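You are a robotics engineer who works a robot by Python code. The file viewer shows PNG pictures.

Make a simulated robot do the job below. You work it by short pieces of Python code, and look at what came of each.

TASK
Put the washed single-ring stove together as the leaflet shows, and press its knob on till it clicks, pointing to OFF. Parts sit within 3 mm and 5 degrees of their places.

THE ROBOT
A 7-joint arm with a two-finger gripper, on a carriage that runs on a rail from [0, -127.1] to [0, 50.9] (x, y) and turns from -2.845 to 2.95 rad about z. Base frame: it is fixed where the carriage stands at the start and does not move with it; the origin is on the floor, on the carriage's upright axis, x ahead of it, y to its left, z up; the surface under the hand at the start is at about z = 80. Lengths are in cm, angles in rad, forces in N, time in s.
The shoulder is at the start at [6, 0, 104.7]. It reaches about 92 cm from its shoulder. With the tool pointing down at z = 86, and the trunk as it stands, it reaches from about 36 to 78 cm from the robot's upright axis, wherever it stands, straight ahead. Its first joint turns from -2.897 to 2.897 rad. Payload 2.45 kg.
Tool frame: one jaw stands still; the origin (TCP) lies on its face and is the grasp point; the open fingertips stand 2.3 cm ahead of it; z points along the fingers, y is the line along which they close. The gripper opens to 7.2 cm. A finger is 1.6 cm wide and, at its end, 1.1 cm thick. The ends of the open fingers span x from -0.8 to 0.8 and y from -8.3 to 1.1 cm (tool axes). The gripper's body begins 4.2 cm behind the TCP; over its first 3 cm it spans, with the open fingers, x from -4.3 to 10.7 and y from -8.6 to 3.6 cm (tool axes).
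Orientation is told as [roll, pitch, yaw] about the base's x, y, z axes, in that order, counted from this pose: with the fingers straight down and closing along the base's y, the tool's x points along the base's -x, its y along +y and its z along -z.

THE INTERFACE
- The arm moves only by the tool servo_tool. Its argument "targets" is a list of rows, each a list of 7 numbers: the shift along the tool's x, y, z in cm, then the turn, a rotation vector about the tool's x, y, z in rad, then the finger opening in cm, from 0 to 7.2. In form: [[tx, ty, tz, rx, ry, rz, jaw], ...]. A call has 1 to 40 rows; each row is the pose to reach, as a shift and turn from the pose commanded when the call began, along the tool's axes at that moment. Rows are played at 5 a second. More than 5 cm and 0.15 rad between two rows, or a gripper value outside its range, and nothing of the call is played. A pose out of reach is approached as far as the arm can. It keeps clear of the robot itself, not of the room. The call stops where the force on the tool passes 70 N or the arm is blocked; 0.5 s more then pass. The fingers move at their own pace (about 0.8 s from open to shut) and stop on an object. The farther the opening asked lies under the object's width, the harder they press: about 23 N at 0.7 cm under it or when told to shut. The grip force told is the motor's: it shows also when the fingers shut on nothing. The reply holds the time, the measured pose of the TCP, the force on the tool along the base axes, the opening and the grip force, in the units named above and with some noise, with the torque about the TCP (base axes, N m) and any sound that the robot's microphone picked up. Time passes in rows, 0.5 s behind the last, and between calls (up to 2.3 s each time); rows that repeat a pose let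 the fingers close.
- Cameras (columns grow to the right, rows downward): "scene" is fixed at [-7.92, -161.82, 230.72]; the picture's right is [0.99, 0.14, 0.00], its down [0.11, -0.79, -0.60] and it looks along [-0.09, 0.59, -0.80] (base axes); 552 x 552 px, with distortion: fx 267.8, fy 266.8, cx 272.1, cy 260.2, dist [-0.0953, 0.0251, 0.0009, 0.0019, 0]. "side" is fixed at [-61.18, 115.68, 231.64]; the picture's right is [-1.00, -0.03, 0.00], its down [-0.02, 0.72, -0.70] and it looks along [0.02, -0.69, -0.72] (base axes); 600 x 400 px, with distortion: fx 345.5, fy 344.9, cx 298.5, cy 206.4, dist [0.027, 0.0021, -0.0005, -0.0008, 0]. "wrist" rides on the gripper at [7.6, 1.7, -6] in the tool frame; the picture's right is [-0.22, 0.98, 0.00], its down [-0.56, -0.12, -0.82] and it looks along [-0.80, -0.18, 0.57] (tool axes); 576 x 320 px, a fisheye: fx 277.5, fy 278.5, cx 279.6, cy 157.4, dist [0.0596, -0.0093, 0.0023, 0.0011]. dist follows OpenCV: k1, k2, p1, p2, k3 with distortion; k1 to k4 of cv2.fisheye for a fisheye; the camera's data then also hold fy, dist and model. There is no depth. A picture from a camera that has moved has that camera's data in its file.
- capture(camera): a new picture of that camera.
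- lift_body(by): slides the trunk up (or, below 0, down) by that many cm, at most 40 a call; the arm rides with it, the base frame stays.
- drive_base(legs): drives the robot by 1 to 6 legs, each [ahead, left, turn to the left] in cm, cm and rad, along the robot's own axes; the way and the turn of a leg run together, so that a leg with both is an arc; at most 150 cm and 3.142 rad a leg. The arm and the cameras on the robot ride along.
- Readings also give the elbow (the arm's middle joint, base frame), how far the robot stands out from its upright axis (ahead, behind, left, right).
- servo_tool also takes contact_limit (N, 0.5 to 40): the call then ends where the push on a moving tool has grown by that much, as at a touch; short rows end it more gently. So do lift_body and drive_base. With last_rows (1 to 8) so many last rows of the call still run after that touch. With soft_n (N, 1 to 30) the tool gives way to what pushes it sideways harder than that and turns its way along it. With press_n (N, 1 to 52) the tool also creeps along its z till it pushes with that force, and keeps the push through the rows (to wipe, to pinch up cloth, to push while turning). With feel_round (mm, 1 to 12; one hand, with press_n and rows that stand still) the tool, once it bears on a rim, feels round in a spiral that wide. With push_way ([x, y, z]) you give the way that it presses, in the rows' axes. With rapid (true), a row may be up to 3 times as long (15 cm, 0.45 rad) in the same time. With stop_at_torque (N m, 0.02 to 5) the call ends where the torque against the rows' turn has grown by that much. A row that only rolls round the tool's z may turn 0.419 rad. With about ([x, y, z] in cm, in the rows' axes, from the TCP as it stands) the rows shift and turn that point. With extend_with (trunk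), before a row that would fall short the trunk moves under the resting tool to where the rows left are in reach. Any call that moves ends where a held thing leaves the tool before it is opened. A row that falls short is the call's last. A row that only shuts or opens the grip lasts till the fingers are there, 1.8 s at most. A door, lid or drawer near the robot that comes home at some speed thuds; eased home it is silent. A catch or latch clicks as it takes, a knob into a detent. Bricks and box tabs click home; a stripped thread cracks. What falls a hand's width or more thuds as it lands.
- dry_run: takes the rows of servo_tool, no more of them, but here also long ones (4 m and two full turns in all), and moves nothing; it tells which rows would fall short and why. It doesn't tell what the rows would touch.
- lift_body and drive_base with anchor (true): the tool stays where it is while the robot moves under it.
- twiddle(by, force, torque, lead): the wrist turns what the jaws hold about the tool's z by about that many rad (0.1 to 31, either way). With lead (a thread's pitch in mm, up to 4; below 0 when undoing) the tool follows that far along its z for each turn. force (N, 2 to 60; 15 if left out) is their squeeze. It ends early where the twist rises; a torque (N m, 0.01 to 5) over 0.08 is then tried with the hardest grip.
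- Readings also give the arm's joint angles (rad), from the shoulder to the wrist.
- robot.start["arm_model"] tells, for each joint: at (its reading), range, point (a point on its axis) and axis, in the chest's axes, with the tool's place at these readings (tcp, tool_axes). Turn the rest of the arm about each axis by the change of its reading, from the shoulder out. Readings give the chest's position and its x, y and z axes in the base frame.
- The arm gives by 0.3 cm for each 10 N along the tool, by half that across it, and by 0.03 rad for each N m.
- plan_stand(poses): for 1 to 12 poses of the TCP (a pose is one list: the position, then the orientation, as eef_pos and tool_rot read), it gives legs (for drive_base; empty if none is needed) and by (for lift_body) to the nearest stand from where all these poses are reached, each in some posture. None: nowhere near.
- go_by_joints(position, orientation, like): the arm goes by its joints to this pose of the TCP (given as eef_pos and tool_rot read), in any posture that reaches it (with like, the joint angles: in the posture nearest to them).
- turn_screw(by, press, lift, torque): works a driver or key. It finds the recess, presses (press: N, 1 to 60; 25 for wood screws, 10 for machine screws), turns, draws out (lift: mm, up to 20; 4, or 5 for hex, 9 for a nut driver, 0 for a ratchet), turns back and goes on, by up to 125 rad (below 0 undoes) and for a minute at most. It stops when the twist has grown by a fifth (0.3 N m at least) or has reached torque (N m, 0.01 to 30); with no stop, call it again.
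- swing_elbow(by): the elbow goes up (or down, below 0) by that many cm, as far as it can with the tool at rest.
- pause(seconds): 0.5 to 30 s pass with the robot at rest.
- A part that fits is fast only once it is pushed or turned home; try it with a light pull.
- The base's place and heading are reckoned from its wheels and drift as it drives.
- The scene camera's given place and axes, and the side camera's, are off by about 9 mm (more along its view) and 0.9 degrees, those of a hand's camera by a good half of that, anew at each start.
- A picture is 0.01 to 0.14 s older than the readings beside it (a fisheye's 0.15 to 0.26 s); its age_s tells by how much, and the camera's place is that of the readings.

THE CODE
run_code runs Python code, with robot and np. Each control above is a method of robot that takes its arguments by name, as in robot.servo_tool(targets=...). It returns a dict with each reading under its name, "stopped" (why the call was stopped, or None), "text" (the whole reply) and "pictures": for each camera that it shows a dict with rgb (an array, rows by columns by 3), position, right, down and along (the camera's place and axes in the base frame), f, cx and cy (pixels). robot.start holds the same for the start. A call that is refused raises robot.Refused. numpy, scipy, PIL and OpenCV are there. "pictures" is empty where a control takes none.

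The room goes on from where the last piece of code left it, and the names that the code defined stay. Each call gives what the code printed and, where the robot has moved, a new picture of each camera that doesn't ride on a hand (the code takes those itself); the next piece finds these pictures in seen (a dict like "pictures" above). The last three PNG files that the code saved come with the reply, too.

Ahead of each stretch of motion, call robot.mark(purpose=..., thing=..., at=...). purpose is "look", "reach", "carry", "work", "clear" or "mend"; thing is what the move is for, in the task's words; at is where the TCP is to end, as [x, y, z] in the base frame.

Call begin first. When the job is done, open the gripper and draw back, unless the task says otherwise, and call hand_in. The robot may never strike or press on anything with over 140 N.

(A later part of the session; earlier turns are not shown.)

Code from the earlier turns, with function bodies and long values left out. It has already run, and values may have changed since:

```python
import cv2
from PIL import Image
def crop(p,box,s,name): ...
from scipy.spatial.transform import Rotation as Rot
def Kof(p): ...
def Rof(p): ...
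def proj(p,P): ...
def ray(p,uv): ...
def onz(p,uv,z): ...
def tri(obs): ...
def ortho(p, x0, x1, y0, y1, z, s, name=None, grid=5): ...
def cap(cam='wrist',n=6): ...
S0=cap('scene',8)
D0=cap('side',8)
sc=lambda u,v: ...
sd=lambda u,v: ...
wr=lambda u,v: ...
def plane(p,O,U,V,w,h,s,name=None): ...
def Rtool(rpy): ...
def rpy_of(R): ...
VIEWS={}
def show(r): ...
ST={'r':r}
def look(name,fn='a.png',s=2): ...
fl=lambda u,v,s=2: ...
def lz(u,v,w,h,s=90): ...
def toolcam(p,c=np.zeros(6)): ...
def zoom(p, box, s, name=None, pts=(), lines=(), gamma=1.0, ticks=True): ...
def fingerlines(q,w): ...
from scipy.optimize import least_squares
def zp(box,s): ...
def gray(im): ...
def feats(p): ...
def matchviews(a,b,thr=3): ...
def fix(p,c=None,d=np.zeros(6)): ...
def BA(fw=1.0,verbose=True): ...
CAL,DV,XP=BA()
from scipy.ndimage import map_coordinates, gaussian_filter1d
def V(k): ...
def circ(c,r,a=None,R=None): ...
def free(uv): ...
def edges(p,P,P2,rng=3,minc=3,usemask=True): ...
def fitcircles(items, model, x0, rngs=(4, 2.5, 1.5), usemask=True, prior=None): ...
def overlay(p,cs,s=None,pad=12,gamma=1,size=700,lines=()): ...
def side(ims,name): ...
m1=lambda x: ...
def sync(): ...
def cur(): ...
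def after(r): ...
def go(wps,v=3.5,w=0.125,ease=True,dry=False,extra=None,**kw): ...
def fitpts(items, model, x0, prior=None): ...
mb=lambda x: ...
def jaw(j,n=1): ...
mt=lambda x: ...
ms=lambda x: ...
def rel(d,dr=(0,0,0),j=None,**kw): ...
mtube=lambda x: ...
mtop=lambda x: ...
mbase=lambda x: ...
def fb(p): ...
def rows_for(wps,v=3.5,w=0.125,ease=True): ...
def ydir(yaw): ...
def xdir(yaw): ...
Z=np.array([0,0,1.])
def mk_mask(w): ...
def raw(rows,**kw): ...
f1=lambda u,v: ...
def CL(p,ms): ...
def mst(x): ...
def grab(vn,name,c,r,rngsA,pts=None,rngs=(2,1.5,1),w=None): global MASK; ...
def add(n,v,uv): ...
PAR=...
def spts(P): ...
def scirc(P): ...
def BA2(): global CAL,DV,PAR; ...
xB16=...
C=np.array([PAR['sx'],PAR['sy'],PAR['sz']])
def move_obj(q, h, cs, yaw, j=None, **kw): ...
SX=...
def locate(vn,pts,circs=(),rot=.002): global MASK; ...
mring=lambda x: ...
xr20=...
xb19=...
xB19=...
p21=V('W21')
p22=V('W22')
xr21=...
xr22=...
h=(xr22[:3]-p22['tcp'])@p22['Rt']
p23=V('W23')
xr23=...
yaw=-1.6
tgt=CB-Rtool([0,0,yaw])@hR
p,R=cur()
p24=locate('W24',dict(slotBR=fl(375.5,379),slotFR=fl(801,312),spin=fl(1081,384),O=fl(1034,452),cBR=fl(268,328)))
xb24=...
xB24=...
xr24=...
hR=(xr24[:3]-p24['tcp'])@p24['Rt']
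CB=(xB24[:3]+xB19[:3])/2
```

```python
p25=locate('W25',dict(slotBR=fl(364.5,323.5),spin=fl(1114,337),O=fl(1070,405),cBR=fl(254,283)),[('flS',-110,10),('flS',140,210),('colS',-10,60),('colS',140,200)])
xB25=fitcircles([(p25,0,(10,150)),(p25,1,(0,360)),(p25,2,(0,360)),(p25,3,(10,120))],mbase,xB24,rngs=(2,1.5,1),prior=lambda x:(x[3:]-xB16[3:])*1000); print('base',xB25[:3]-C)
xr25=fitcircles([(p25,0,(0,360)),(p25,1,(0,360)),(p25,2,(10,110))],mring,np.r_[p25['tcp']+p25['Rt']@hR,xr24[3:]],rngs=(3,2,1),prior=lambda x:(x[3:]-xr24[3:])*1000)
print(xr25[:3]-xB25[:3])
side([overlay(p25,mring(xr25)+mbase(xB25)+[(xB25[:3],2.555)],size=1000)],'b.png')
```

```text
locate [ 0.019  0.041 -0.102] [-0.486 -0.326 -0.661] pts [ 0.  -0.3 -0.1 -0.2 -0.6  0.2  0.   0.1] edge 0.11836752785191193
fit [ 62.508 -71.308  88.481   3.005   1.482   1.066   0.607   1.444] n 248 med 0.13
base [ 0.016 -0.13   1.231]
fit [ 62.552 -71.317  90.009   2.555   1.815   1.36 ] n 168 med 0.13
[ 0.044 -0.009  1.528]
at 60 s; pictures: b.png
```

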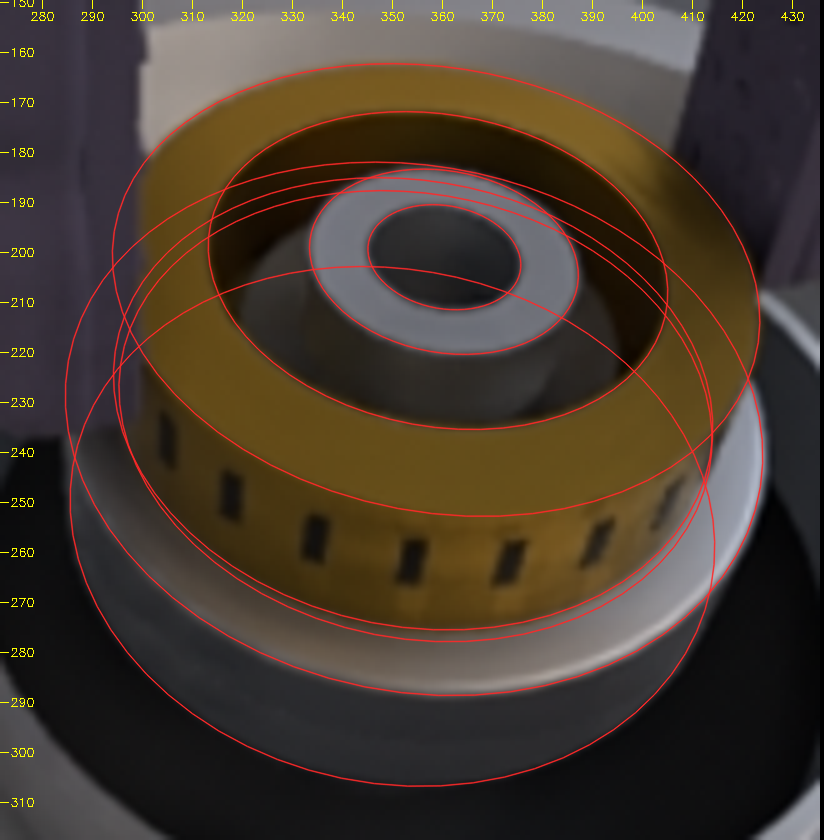

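```python
MASK=mk_mask(5)
co=fitcircles([(p25,0,(0,60)),(p25,0,(140,200))],lambda x:[(scirc(PAR)['colS'][0],x[0])],[4.43],rngs=(1.5,1))[0]
p,R=cur()
robot.mark(purpose='clear',thing='brass ring',at=(p+[0,0,2.5]).tolist())
raw([[0,.02,0,0,0,0,5.4],[0,.15,0,0,0,0,5.9],[0,.3,-.5,0,0,0,5.9],[0.1,.3,-1.5,0,0,0,5.9],[.4,.1,-2.0,0,0,0,5.9],[.42,.1,-2.02,0,0,0,5.9]])
W26=look('W26','b.png')
yawN=np.arctan2(-.21,.164); u=xdir(yawN); Cz=np.array([C[0],C[1],0])
off=np.array([-.02,-.04,.09])
a=Cz-u*(co+.27+.8+.45)+off
robot.mark(purpose='mend',thing='drip bowl',at=(a+u*.7+89.35*Z).tolist())
r=go([(a+u*.4+93.3*Z,[0,0,yawN-.03],.3),(a+91.3*Z,[0,0,yawN],0),(a+90.2*Z,[0,0,yawN],0)],v=[1.6,1,.7])
W27=look('W27'); print(co,yawN)
```

```text
fit [4.405] n 20 med 0.13
{'stopped': None, 'time_s': 61.3, 'eef_pos': [65.08, -70.88, 94.18], 'tool_rot': [-0.001, 0.004, -1.599], 'ft_force': [-0.4, 0.6, -0.2], 'moment': [-0.03, 0.03, -0.01], 'width': 5.87, 'grasp_force': 0.1, 'joint angles': [0.222, 0.984, -0.431, 1.15, 0.051, 1.283, 0.569]}
  > joints allow a turn about the tool's z of: [3.665, -4.189]
  pose [ 65.047 -70.848  94.092] [ 0.001  0.002 -1.599]
{'stopped': None, 'time_s': 63.9, 'eef_pos': [58.93, -66.63, 90.31], 'tool_rot': [0.007, 0.002, -0.907], 'ft_force': [-0.1, 0.1, -0.3], 'moment': [-0.01, 0.02, -0.01], 'width': 0.0, 'grasp_force': 17.7, 'joint angles': [0.264, 0.843, -0.23, 1.55, 0.017, 0.904, 0.066]}
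  > joints allow a turn about the tool's z of: [4.538, -3.84]
  pose [ 58.884 -66.593  90.252] [ 0.009  0.001 -0.911]
4.404587445143644 -0.9077781769702471
at 64 s; pictures: scene, side, b.png, a.png
```

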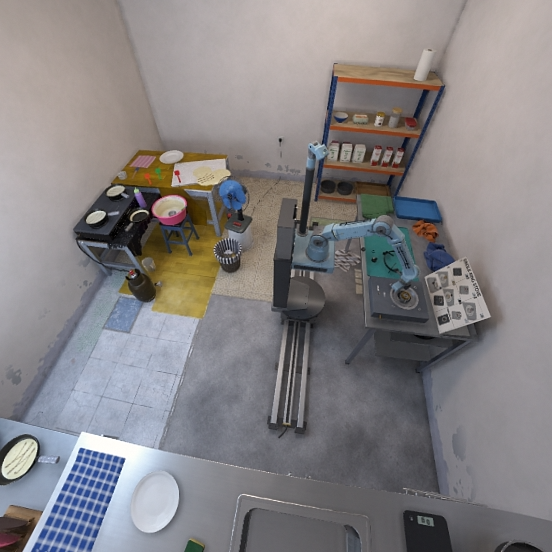

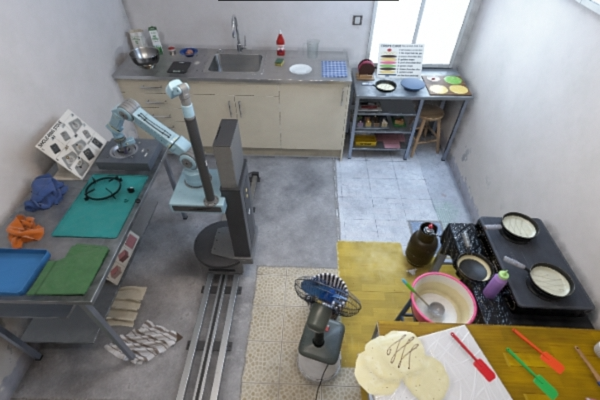

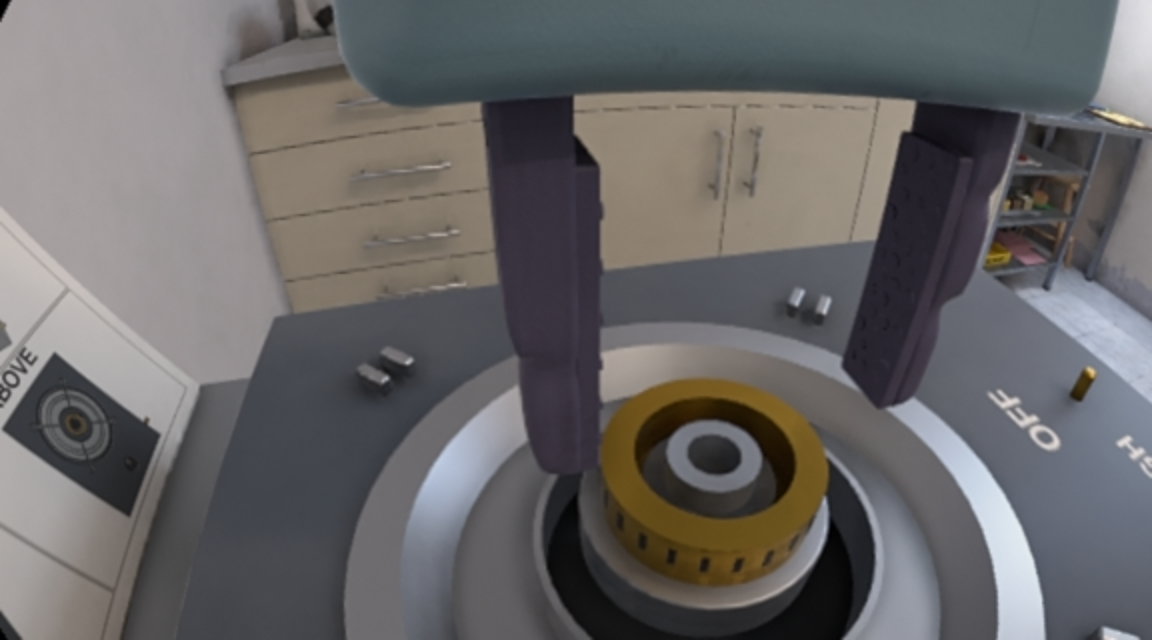

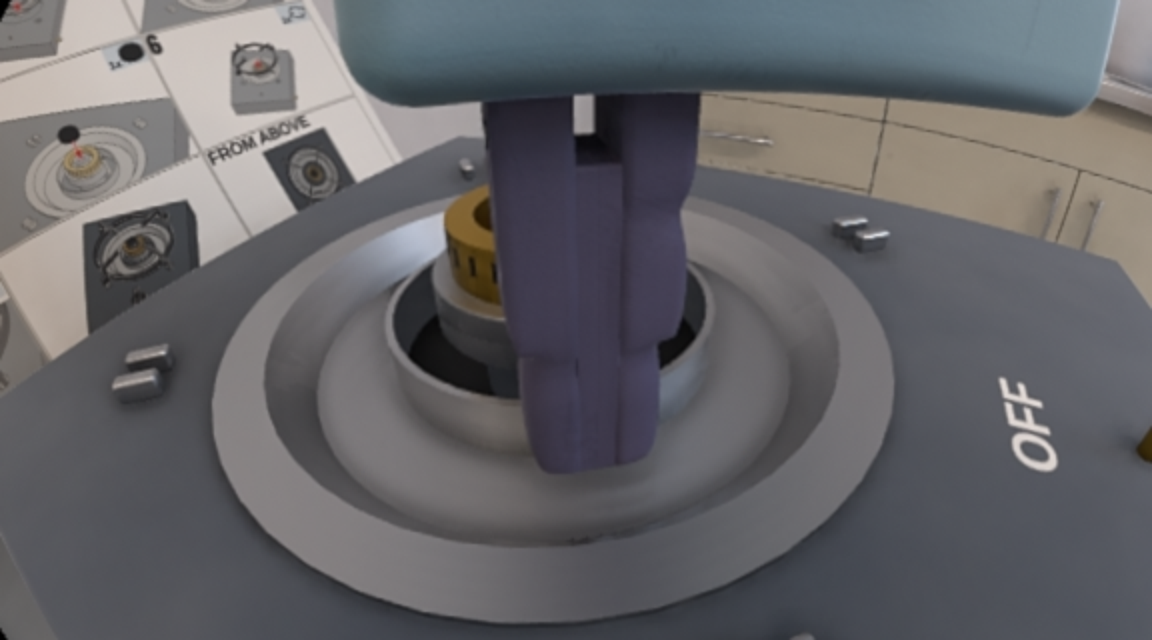

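```python
p26=locate('W26',dict(slotBR=fl(385,365.5),slotFR=fl(810,299),spin=fl(1090,371),O=fl(1043,438),cBR=fl(274,317)))
xB26=fitcircles([(p26,0,(10,150)),(p26,1,(0,360)),(p26,2,(0,360)),(p26,3,(10,120))],mbase,xB25,rngs=(2,1.5,1),prior=lambda x:(x[3:]-xB16[3:])*1000); print('base',xB26[:3]-C)
xr26=fitcircles([(p26,0,(0,360)),(p26,1,(0,360)),(p26,2,(10,110))],mring,np.r_[xB26[:3]+1.4*Z,xr24[3:]],rngs=(3,2,1),prior=lambda x:(x[3:]-xr24[3:])*1000); print('ring on base',xr26[:3]-xB26[:3])
p27=locate('W27',dict(slotBL=fl(143,366),slotFR=fl(861,229),O=fl(1035,452),cBR=fl(462,136),cFR=fl(1117,260)))
mbowl=lambda x:[(x[:3],PAR['col']),(x[:3]+PAR['flz']*Z,PAR['flr'])]
xb27=fitcircles([(p27,0,(0,110)),(p27,0,(190,250)),(p27,1,(-25,40)),(p27,1,(220,275))],mbowl,xb19,rngs=(1.5,1)); print('bowl',xb27-C)
tip=p27['tcp']+p27['Rt']@[-.78,0,2.0]; print(tip-xb27,np.linalg.norm((tip-xb27)[:2])-co)
zoom(p27,(0,60,576,320),3,'b.png',lines=CL(p27,mbowl(xb27)),pts=[proj(p27,v) for v in {**spts(PAR),**SX}.values()]);
```

```text
locate [ 0.221 -0.2   -0.294] [ 0.552 -0.742 -0.333] pts [ 0.1  0.4  0.7 -0.8  0.1 -0.1 -0.6  0.2 -0.2 -0.1] edge None
fit [ 62.49  -71.251  88.489   3.005   1.482   1.066   0.606   1.444] n 240 med 0.12
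base [-0.003 -0.073  1.24 ]
fit [ 62.456 -71.269  89.995   2.555   1.815   1.36 ] n 192 med 0.14
ring on base [-0.034 -0.018  1.505]
locate [ 0.053 -0.052 -0.151] [-0.702  0.536  0.473] pts [-0.2 -0.1 -0.5  1.2  0.3  0.   1.5 -0.2 -0.2 -0.3] edge None
fit [ 62.363 -70.956  87.666] n 53 med 0.09
bowl [-0.13   0.222  0.416]
[-2.937  3.705  0.435] 0.3228964776776566
at 64 s; pictures: b.png
```

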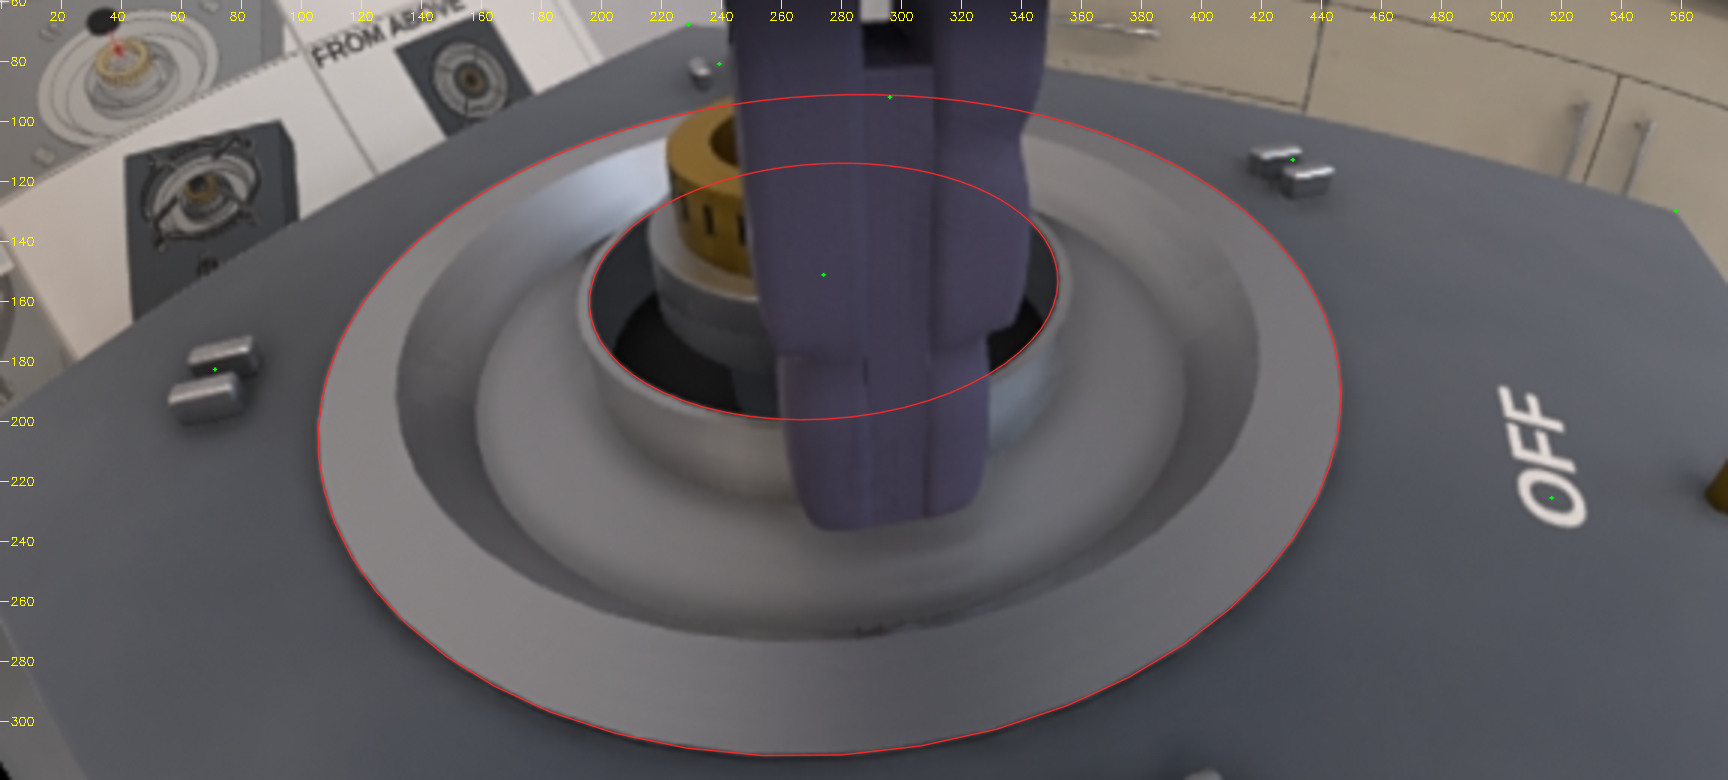

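```python
raw([[0,0,.4,0,0,0,0],[-.05,0,.7,0,0,0,0],[-.22,0,.75,0,0,0,0],[-.38,-.01,.75,0,0,0,0],[-.5,-.02,.75,0,0,0,0],[-.56,-.02,.75,0,0,0,0],[-.57,-.02,.75,0,0,0,0]],contact_limit=8)
W28=look('W28'); p28=fix(W28,CAL,DV['W27'])
def track(va,vb,keys,d0=None,h=14,s=20):
    # finds stove marks of view va in view vb by matching top-down patches
    pa=V(va); pb=fix(VIEWS[vb],CAL,DV[va] if d0 is None else d0); S={**spts(PAR),**SX}; out={}
    for k in keys:
        X=S[k]; T=gray(ortho(pa,X[0]-1.2,X[0]+1.2001,X[1]-1.2,X[1]+1.2001,X[2],s,grid=0)); I=gray(ortho(pb,X[0]-2,X[0]+2.0001,X[1]-2,X[1]+2.0001,X[2],s,grid=0))
        m=cv2.matchTemplate(I,T,cv2.TM_CCOEFF_NORMED); y,x=np.unravel_index(m.argmax(),m.shape)
        if m.max()>.7 and 0<x<m.shape[1]-1 and 0<y<m.shape[0]-1:
            dx=.5*(m[y,x-1]-m[y,x+1])/(m[y,x-1]-2*m[y,x]+m[y,x+1]); dy=.5*(m[y-1,x]-m[y+1,x])/(m[y-1,x]-2*m[y,x]+m[y+1,x])
            out[k]=proj(pb,X-np.array([y+dy-.8*s,x+dx-.8*s,0])/s)
        else: print('lost',k,m.max())
    return out
p28=locate('W28',track('W27','W28',['slotBL','slotFR','O','cBR','cFR']))
xb28=fitcircles([(p28,1,(-25,275))],mbowl,xb27+[.07,-.11,0],rngs=(5,3,1.5,1)); xb28=fitcircles([(p28,0,(0,110)),(p28,0,(190,250)),(p28,1,(-25,40)),(p28,1,(220,275))],mbowl,xb28,rngs=(1.5,1)); print('bowl',xb28-C)
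zoom(p28,(0,60,576,320),3,'b.png',lines=CL(p28,mbowl(xb28)),pts=[proj(p28,v) for v in {**spts(PAR),**SX}.values()]);
```

```text
{'stopped': None, 'time_s': 65.6, 'eef_pos': [59.36, -67.08, 89.59], 'tool_rot': [0.007, 0.002, -0.907], 'ft_force': [-0.6, 0.8, 1.3], 'moment': [0.0, 0.01, -0.02], 'width': 0.0, 'grasp_force': 18.4, 'joint angles': [0.271, 0.864, -0.227, 1.527, 0.017, 0.906, 0.063]}
  > joints allow a turn about the tool's z of: [4.538, -3.84]
  pose [ 59.387 -67.149  89.603] [ 0.006  0.002 -0.91 ]
locate [-0.126  0.081 -0.13 ] [ 0.034 -0.5   -2.98 ] pts [ 0.  -0.2  0.3  0.   0.1  0.3 -0.2  0.3 -5.  -2. ] edge None
fit [ 62.531 -71.193  87.667] n 70 med 0.12
fit [ 62.524 -71.181  87.662] n 52 med 0.12
bowl [ 0.031 -0.003  0.413]
at 66 s; pictures: scene, side, a.png, b.png
```

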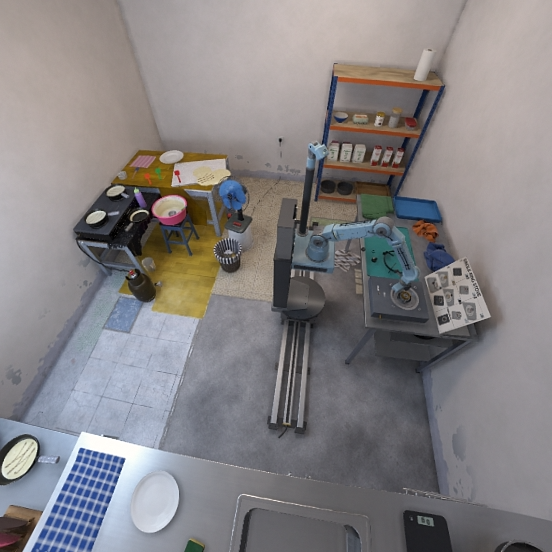

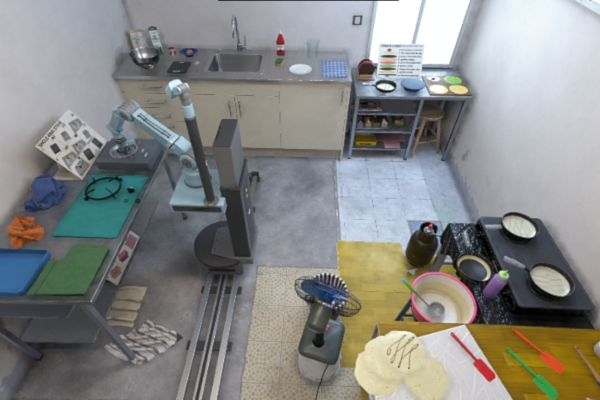

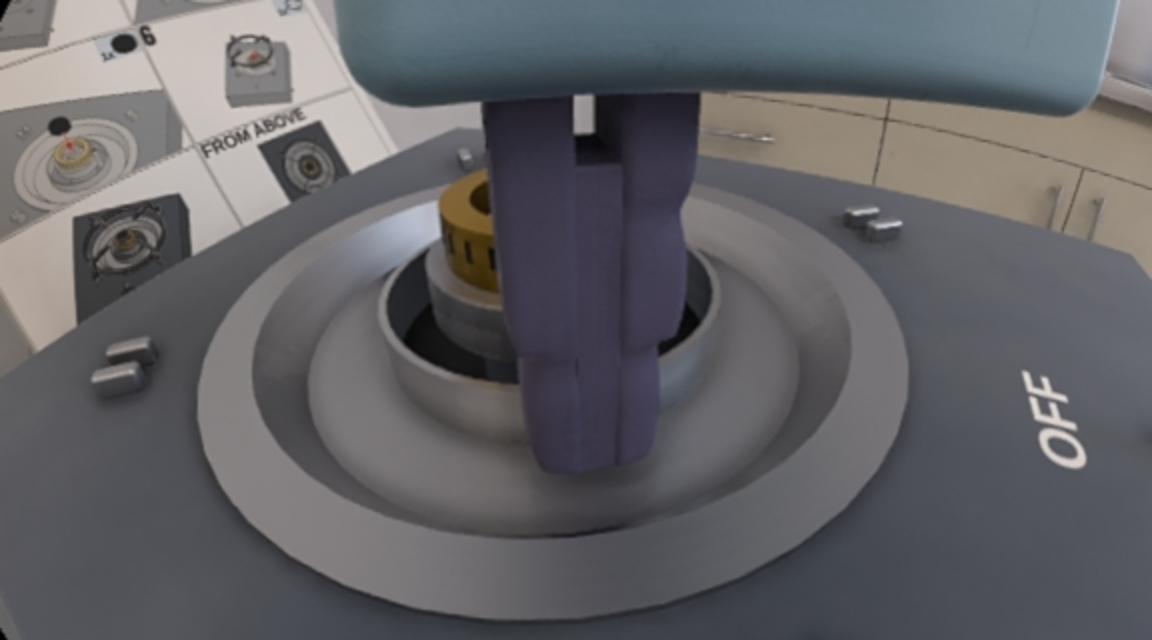

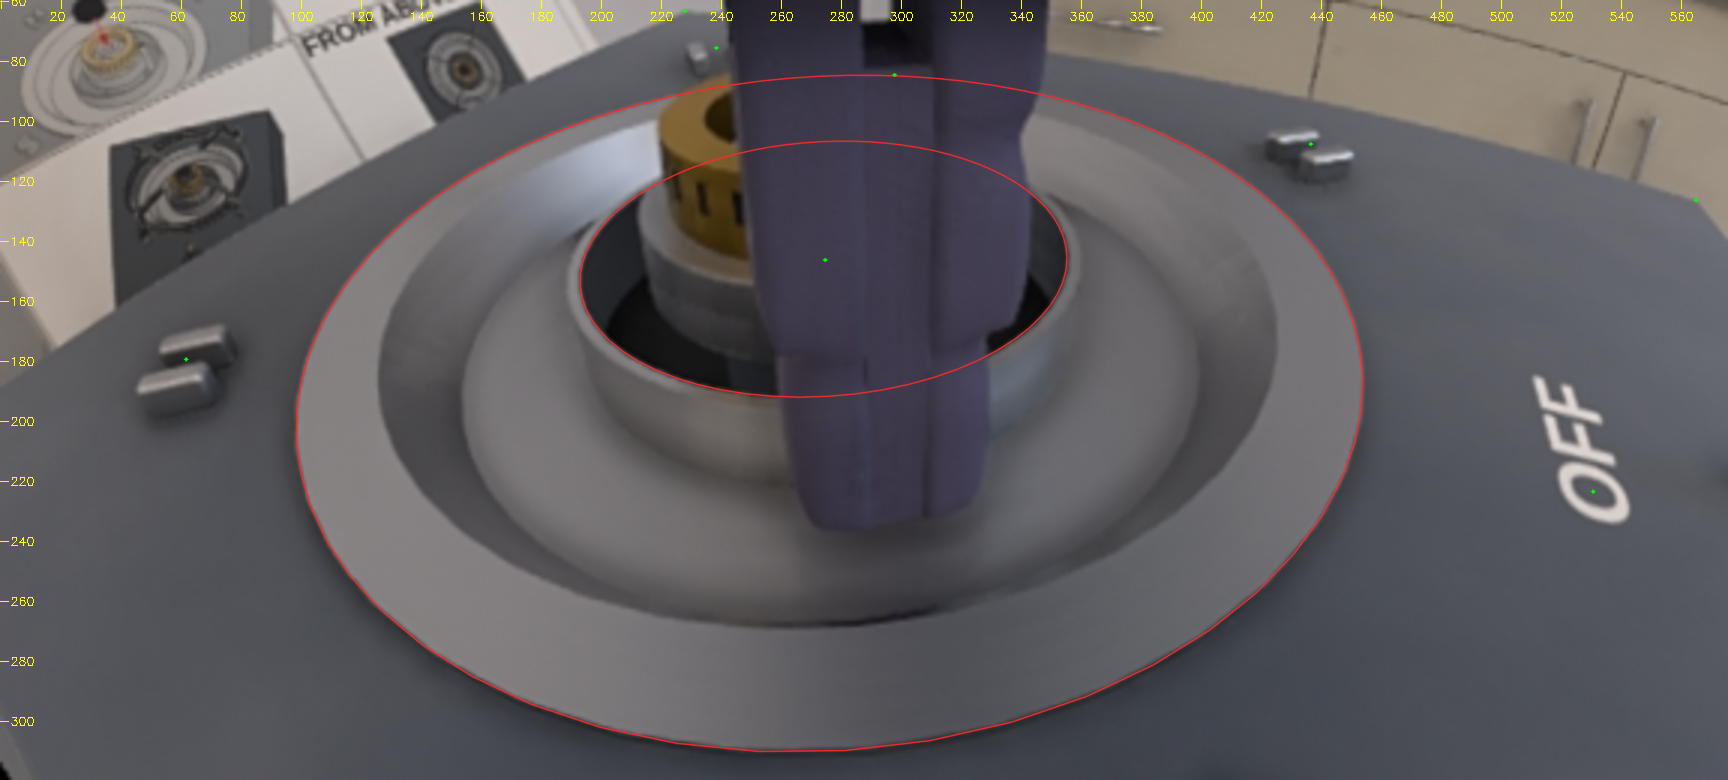

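```python
PAR['bx'],PAR['by'],PAR['bz']=xb28-C
DV['W20']=np.r_[xr22[:3]-xr20[:3],0,0,0]; p20=V('W20')
def capR(t,az): return Rot.from_euler('yz',[t,az]).as_matrix()   # axis leans by t toward azimuth az
def mcap(x):
    R=capR(x[3],x[4]); c=np.array(x[:3]); n=R[:,2]
    return [(c,x[5],R),(c-n*x[6],x[5],R),(c-n*(x[6]+x[7]),x[8],R)]
from scipy.spatial import ConvexHull
def silres(p,ms,U):
    Pp=np.vstack([proj(p,circ(m[0],m[1],np.linspace(0,2*np.pi,181),m[2] if len(m)>2 else None)) for m in ms]); E=ConvexHull(Pp).equations
    return (np.array(U)@E[:,:2].T+E[:,2]).max(1)
za=zp((355,105),12); zb_=lambda u,v:zp((345,75),10)(u-469,v)
U20=[za(*a) for a in [(200,205),(170,268),(245,160),(350,195),(450,250),(550,340),(608,432),(570,490),(525,540),(470,522),(230,335)]]
U21=[zb_(*a) for a in [(720,115),(695,160),(762,72),(850,100),(950,170),(1030,250),(1070,302),(1048,345),(1015,388),(950,358),(750,210)]]
T20=[za(*a) for a in [(330,260),(420,340),(520,402)]]; T21=[zb_(*a) for a in [(860,160),(960,235)]]
S20=[za(*a) for a in [(255,410),(365,495),(330,510)]]; S21=[zb_(*a) for a in [(780,275),(875,350),(840,370)]]
def f(x):
    m=mcap(x); n=m[0][2][:,2]; sp=[(m[1][0],x[8],m[1][2]),m[2]]
    low1=m[1][0][2]-x[5]*np.sin(x[3]); low2=m[2][0][2]-x[8]*np.sin(x[3])
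    return np.r_[silres(p20,m[:2],U20)*.5,silres(p21,m[:2],U21),silres(p20,m[:1],T20)*.5,silres(p21,m[:1],T21),silres(p20,sp,S20)*.3,silres(p21,sp,S21)*.5,(low1-80.0)/.15,(low1-low2)/.1]
s=least_squares(f,[41,-29.5,81.5,.55,np.pi,1.5,.8,.7,.55]); xc=s.x; print(xc,np.degrees(xc[3:5]),s.fun.round(1))
side([overlay(p,mcap(xc),size=600,gamma=.55) for p in (p20,p21)],'a.png')
print(onz(S0,sc(139,413),81.3)-onz(S0,sc(176,353),81.3)+xr22[:3],onz(D0,sd(689,553),81.3)-onz(D0,sd(609,619),81.3)+xr22[:3])
```

```text
[ 40.249 -29.391  81.563   0.621   3.353   1.501   0.922   0.673   0.483] [ 35.562 192.129] [ 0.5 -0.1  0.1  1.2  1.8  1.4  0.  -0.2 -0.4  0.  -0.1  0.3 -0.1 -0.6
  0.8  1.  -0.3 -0.4  0.4  0.3  0.2  0.4  1.1  1.4  1.   1.   1.   0.
 -0.2 -0.5 -0.3  0.1 -0.3 -0.4 -0.4]
[ 40.272 -29.27   81.64 ] [ 40.189 -29.812  81.64 ]
at 66 s; pictures: a.png
```

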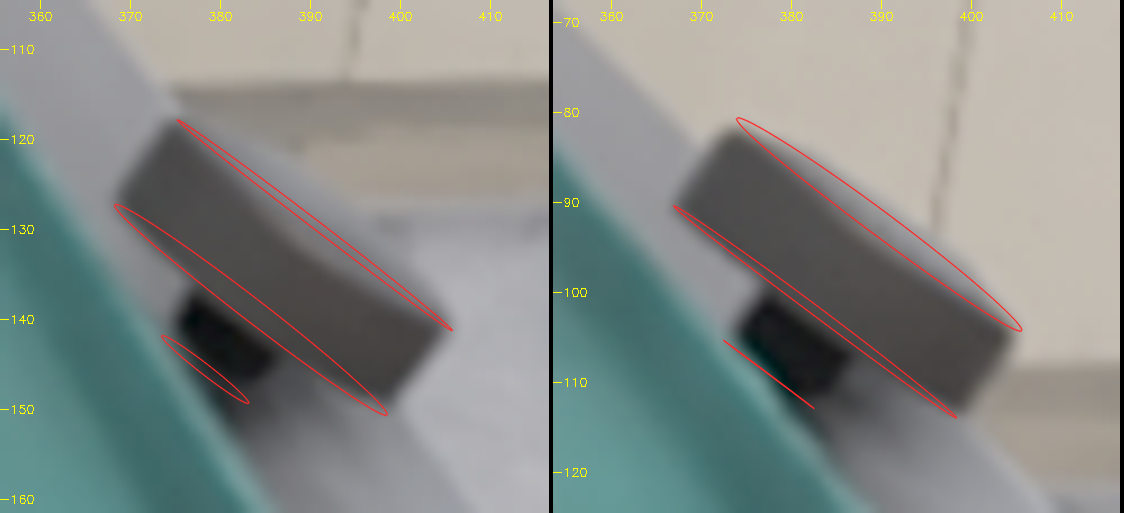

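```python
Rc=Rtool([0,-.6,.03]); ax=-Rc[:,2]; top=xc[:3]
g=top+1.55*ax+1.7*Rc[:,1]; pre=top+5*ax+2.3*Rc[:,1]
print(g,pre)
p,R=cur()
wp=[(p-u*.3+.3*Z,R,0),(p-u*.6+3.5*Z,R,0),([50,-50,95],[0,-.15,-.55],2.5),(pre+[0,-1,3.5],[0,-.57,0],4.6),(pre,Rc,4.6)]
go(wp,v=[.6,2.5,3.5,3.5,2],dry=True)
go(wp+[(g,Rc,4.6)],v=[.6,2.5,3.5,3.5,2,2],dry=True)
print(robot.plan_stand(poses=[[*g,0,-.6,.03],[*pre,0,-.6,.03],[62.5,-69.6,93,0,0,0]])['text'])
S2=cap('scene',4);D2=cap('side',4)
side([np.array(Image.fromarray(S2['rgb']).crop((270,200,400,330)).resize((780,780),Image.BICUBIC)),np.array(Image.fromarray(D2['rgb']).crop((110,130,240,260)).resize((780,780),Image.BICUBIC))],'a.png')
```

```text
[ 39.323 -27.718  82.843] [ 37.358 -27.177  85.69 ]
19 would fall short: row 13, 14, 15, 16, 17, 18, 19 (row 13: joint 4 at its end (1 is at the shoulder); short by 1.0 cm and 0.017 rad; the last pose is in reach with the trunk moved by -20.0 cm; with extend_with the robot looks for a place from which the rows are in reach)
21 would fall short: row 13, 14, 15, 16, 17, 18, 19, 20, 21 (row 13: joint 4 at its end (1 is at the shoulder); short by 0.4 cm and 0.017 rad; the last pose is in reach with the trunk moved by 5.0 cm; with extend_with the robot looks for a place from which the rows are in reach)
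legs: [[0.07, -7.2, 0.0]]
by: 0.0
at 66 s; pictures: scene, side, a.png
```

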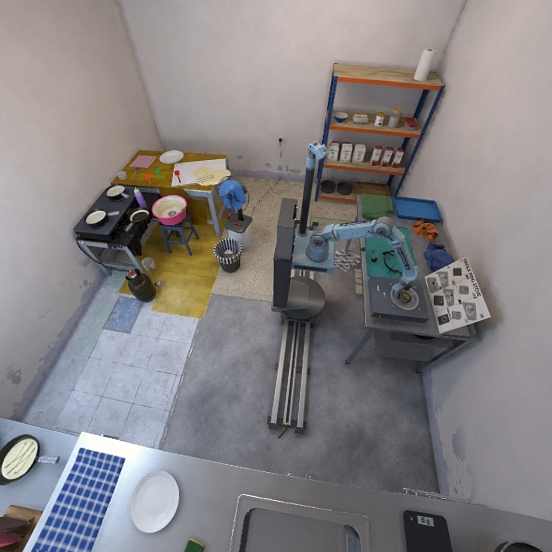

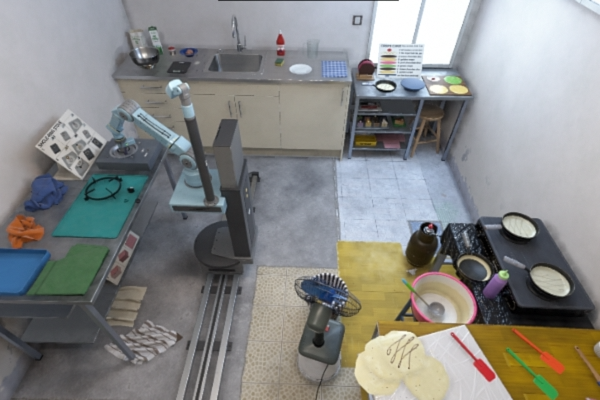

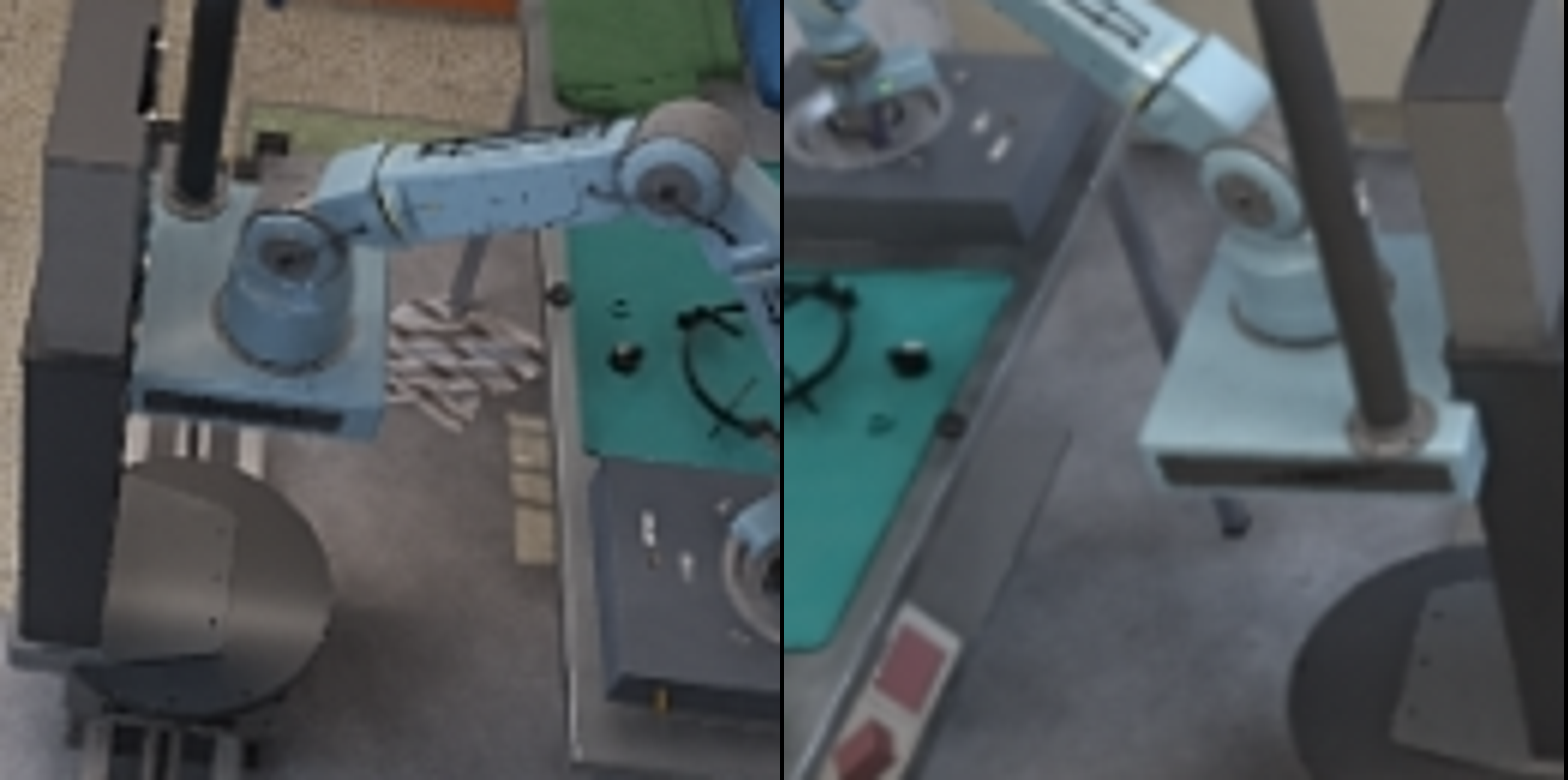

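```python
p,R=cur()
robot.mark(purpose='reach',thing='burner cap',at=g.tolist())
wp=[(p-u*.3+.25*Z,R,0),(p-u*.7+3.5*Z,R,0),([52,-56,94.5],[0,-.08,-.55],2),([43,-41,91.5],[0,-.2,-.15],4.6)]
go(wp,v=[.5,2.5,3.5,3.5],dry=True)
r=go(wp,v=[.5,2.5,3.5,3.5])
r=robot.drive_base(legs=[[0,-14,0]],anchor=True); after(r); print(r['robot x, y, heading'])
W29=look('W29')
go([(pre+[0,-1.5,2],[0,-.55,0],4.6),(pre,Rc,4.6),(g,Rc,4.6)],v=[3,2,2],dry=True)
```

```text
13 every row is in reach
{'stopped': None, 'time_s': 68.8, 'eef_pos': [42.87, -40.95, 91.27], 'tool_rot': [-0.007, -0.197, -0.147], 'ft_force': [-0.7, -1.0, 0.2], 'moment': [0.01, 0.02, 0.0], 'width': 4.67, 'grasp_force': 0.0, 'joint angles': [-0.215, 0.463, -0.131, 2.417, 0.042, 0.087, 0.164]}
  > joints allow a turn about the tool's z of: [4.363, -4.363]
  pose [ 42.84  -40.942  91.162] [-0.004 -0.198 -0.149]
{'stopped': None, 'time_s': 72.1, 'eef_pos': [42.87, -41.22, 91.42], 'tool_rot': [-0.007, -0.197, -0.147], 'ft_force': [0.4, 0.5, -0.5], 'moment': [0.01, 0.03, 0.03], 'width': 4.67, 'grasp_force': 0.0, 'joint angles': [-0.735, 0.525, -0.307, 2.29, 0.12, 0.222, 0.398]}
  pose [ 42.895 -41.224  91.291] [-0.006 -0.197 -0.15 ]
[-0.01, -58.04, -0.006]
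10 every row is in reach
at 72 s; pictures: scene, side, a.png
```

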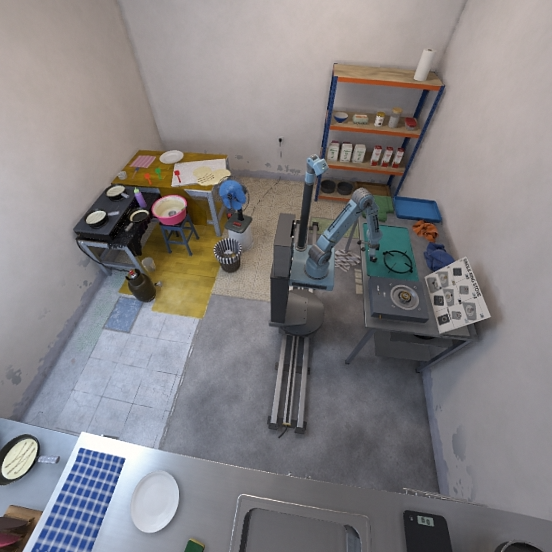

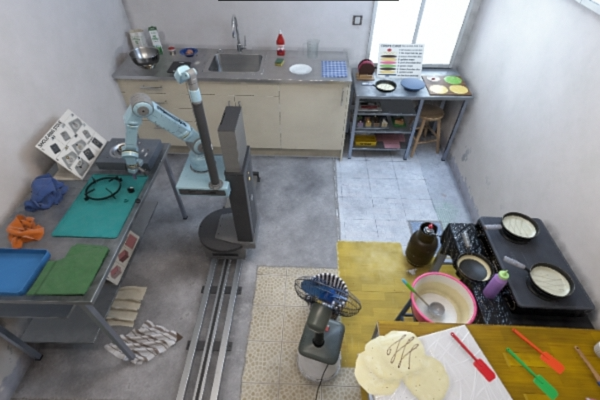

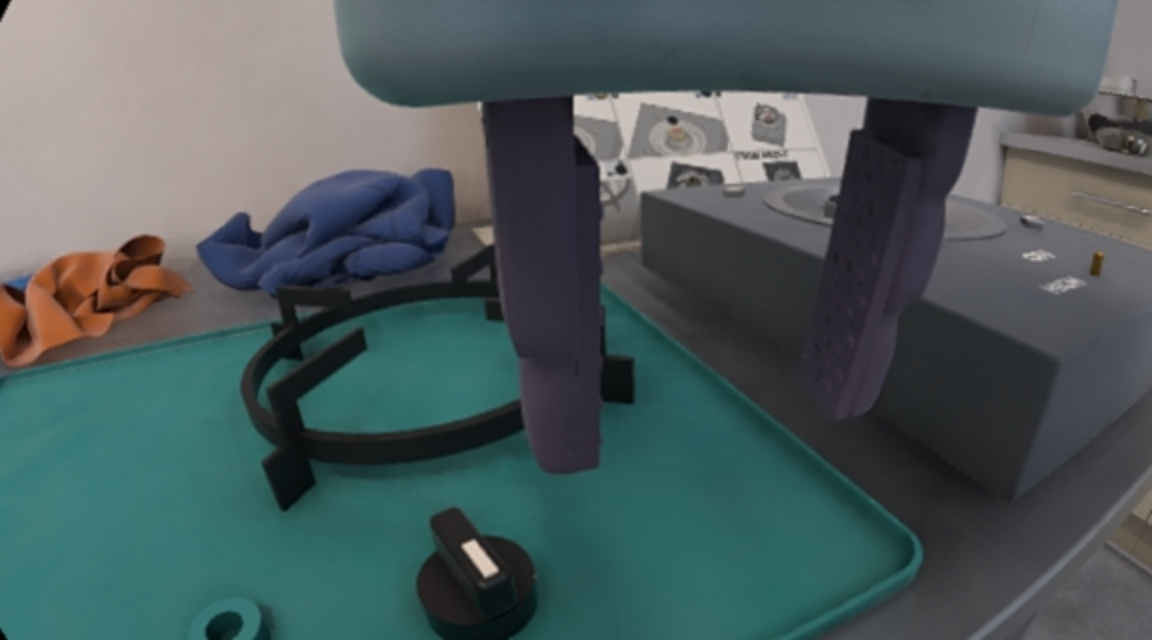

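```python
r=go([(pre+[0,-2,1.8],[0,-.55,0],4.6),(pre,Rc,4.6)],v=[3,1.5])
after(robot.pause(seconds=.5))
W30=look('W30'); p30=V('W30')
side([overlay(p30,mcap(xc),size=900,gamma=.55,pad=25)],'b.png')
```

```text
{'stopped': None, 'time_s': 74.0, 'eef_pos': [37.45, -27.23, 85.81], 'tool_rot': [0.001, -0.601, 0.03], 'ft_force': [0.6, 0.0, 0.4], 'moment': [-0.02, 0.0, -0.01], 'width': 4.67, 'grasp_force': 0.0, 'joint angles': [-1.445, 0.831, -0.593, 2.311, 0.442, -0.284, 0.75]}
  > joints allow a turn about the tool's z of: [2.967, -3.491]
  pose [ 37.344 -27.175  85.759] [ 0.004 -0.602  0.029]
{'stopped': None, 'time_s': 74.5, 'eef_pos': [37.43, -27.24, 85.81], 'tool_rot': [0.001, -0.601, 0.03], 'ft_force': [0.1, -0.1, -0.5], 'moment': [0.0, 0.0, -0.05], 'width': 4.67, 'grasp_force': 0.0, 'joint angles': [-1.445, 0.831, -0.593, 2.311, 0.442, -0.283, 0.75]}
  > mean force: [-0.08, 0.09, 0.04]
  pose [ 37.323 -27.186  85.764] [ 0.004 -0.602  0.029]
at 75 s; pictures: scene, side, a.png, b.png
```

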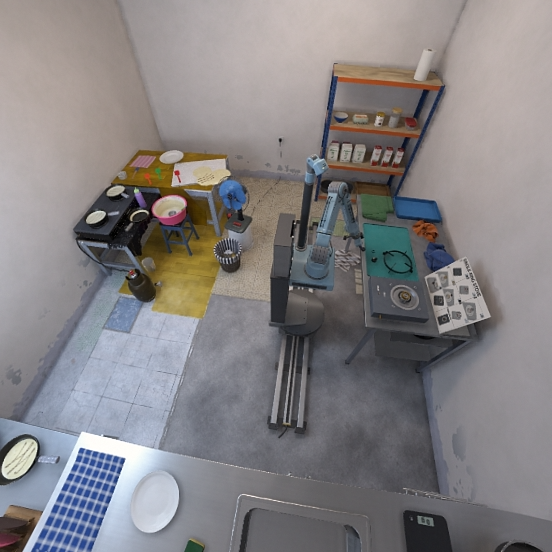

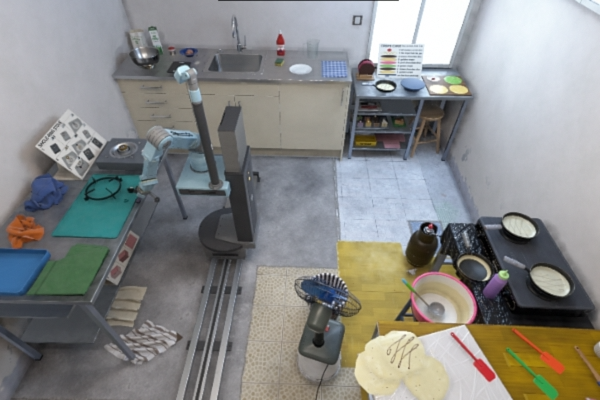

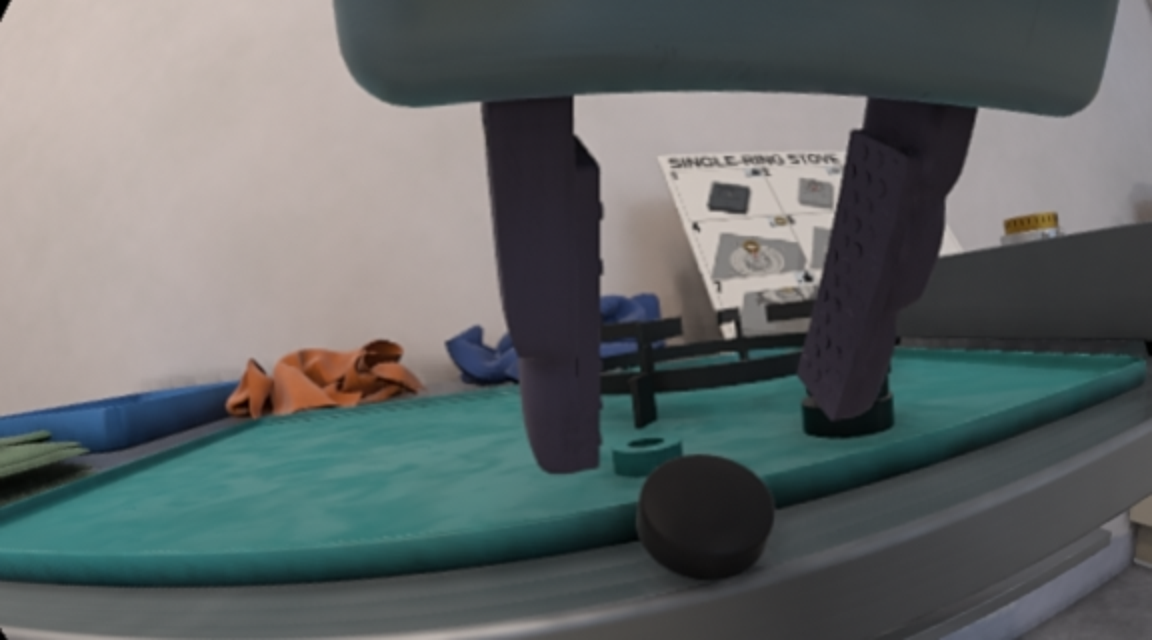

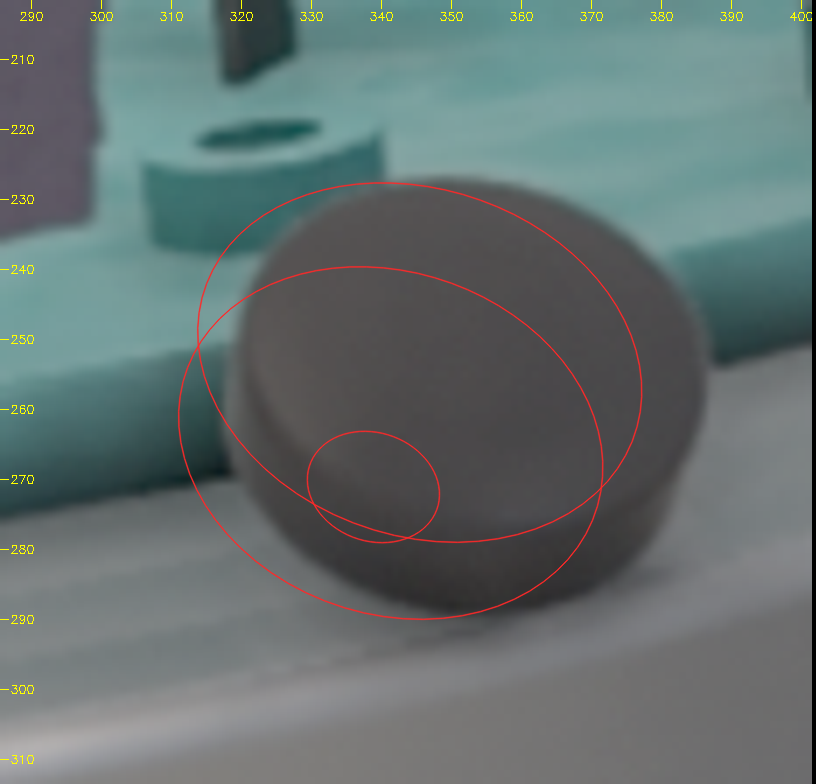

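```python
print(tri([(V('W13'),f1(555.6,165.8)),(V('W14'),fl(1061,232)),(V('W4'),fl(1107,511))]),tri([(V('W29'),fl(223,628)),(p30,f1(322.3,220.7))]))
def outline(p,c,angs,r0,r1):
    U=[]
    for a in np.radians(angs):
        s=np.arange(r0,r1,.125); Q=c+s[:,None]*np.array([np.cos(a),np.sin(a)])
        I=np.stack([map_coordinates(p['rgb'][...,k].astype(float),[Q[:,1],Q[:,0]],order=3,mode='nearest') for k in range(3)],-1)
        G=np.linalg.norm(gaussian_filter1d(I,4,axis=0,order=1),axis=1); U.append(Q[G.argmax()])
    return np.array(U)
U30=outline(p30,f1(352,257.5),np.arange(0,360,10),27,38)
def mcap2(x):
    R=capR(x[3],x[4]); c=np.array(x[:3]); n=R[:,2]
    return [(c,x[5],R),(c-n*x[6],x[5],R),(c-n*(x[6]+x[7]),x[8],R),(c+n*x[9],x[5]*.6,R),(c+n*x[9]*.5,x[5]*.93,R)]
def f(x):
    m=mcap2(x); sp=[(m[1][0],x[8],m[1][2]),m[2]]; body=m[:2]+m[3:]
    a=dict(p20);a['position']=a['position']+x[10:13]+x[13:16]; b=dict(p21); b['position']=b['position']+x[10:13]
    low1=m[1][0][2]-x[5]*np.sin(x[3]); low2=m[2][0][2]-x[8]*np.sin(x[3])
    return np.r_[silres(a,body,U20),silres(b,body,U21),silres(a,m[:1],T20)*.5,silres(b,m[:1],T21)*.5,silres(a,sp,S20)*.3,silres(b,sp,S21)*.5,silres(p30,body,U30)*2,(low1-80.0)/.3,(low1-low2)/.2,x[10:13]/[.3,.5,.2],x[13:16]/.2]
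for az in (3.0,3.15,3.35):
    s=least_squares(f,np.r_[xc[:4]+[0,-.4,0,0],az,xc[5:],.1,0,-.3,0,0,0,0],loss='soft_l1'); print(s.cost,s.x,np.degrees(s.x[3:5]))
    if az==3.0 or s.cost<best.cost: best=s
xc2=best.x
a=dict(p20);a['position']=a['position']+xc2[10:13]+xc2[13:16]; b=dict(p21); b['position']=b['position']+xc2[10:13]
side([overlay(p,mcap2(xc2)[:3],size=520,gamma=.55) for p in (a,b,p30)],'a.png')
print((xc2[:3]-p30['tcp'])@p30['Rt'],capR(*xc2[3:5])[:,2]@p30['Rt'])
```

```text
(array([ 47.957, -30.268,  81.135]), [array([0. , 0.8]), array([ 0.2, -0.4]), array([-0.2, -0.6])]) (array([ 47.828, -30.117,  81.354]), [array([0.4, 0.3]), array([-0.4, -0.3])])
14.323719802568808 [ 40.081 -29.689  81.559   0.563   3.242   1.573   0.775   0.668   0.476
   0.275  -0.054   0.096   0.261   0.028   0.026  -0.011] [ 32.279 185.739]
14.32371980255655 [ 40.081 -29.689  81.559   0.563   3.242   1.573   0.775   0.668   0.476
   0.275  -0.054   0.096   0.261   0.028   0.026  -0.011] [ 32.279 185.739]
14.323719804033407 [ 40.081 -29.689  81.559   0.563   3.242   1.573   0.775   0.668   0.476
   0.275  -0.054   0.096   0.261   0.028   0.026  -0.011] [ 32.279 185.739]
[ 0.167 -2.6    4.976] [-0.039 -0.034 -0.999]
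at 75 s; pictures: a.png
```

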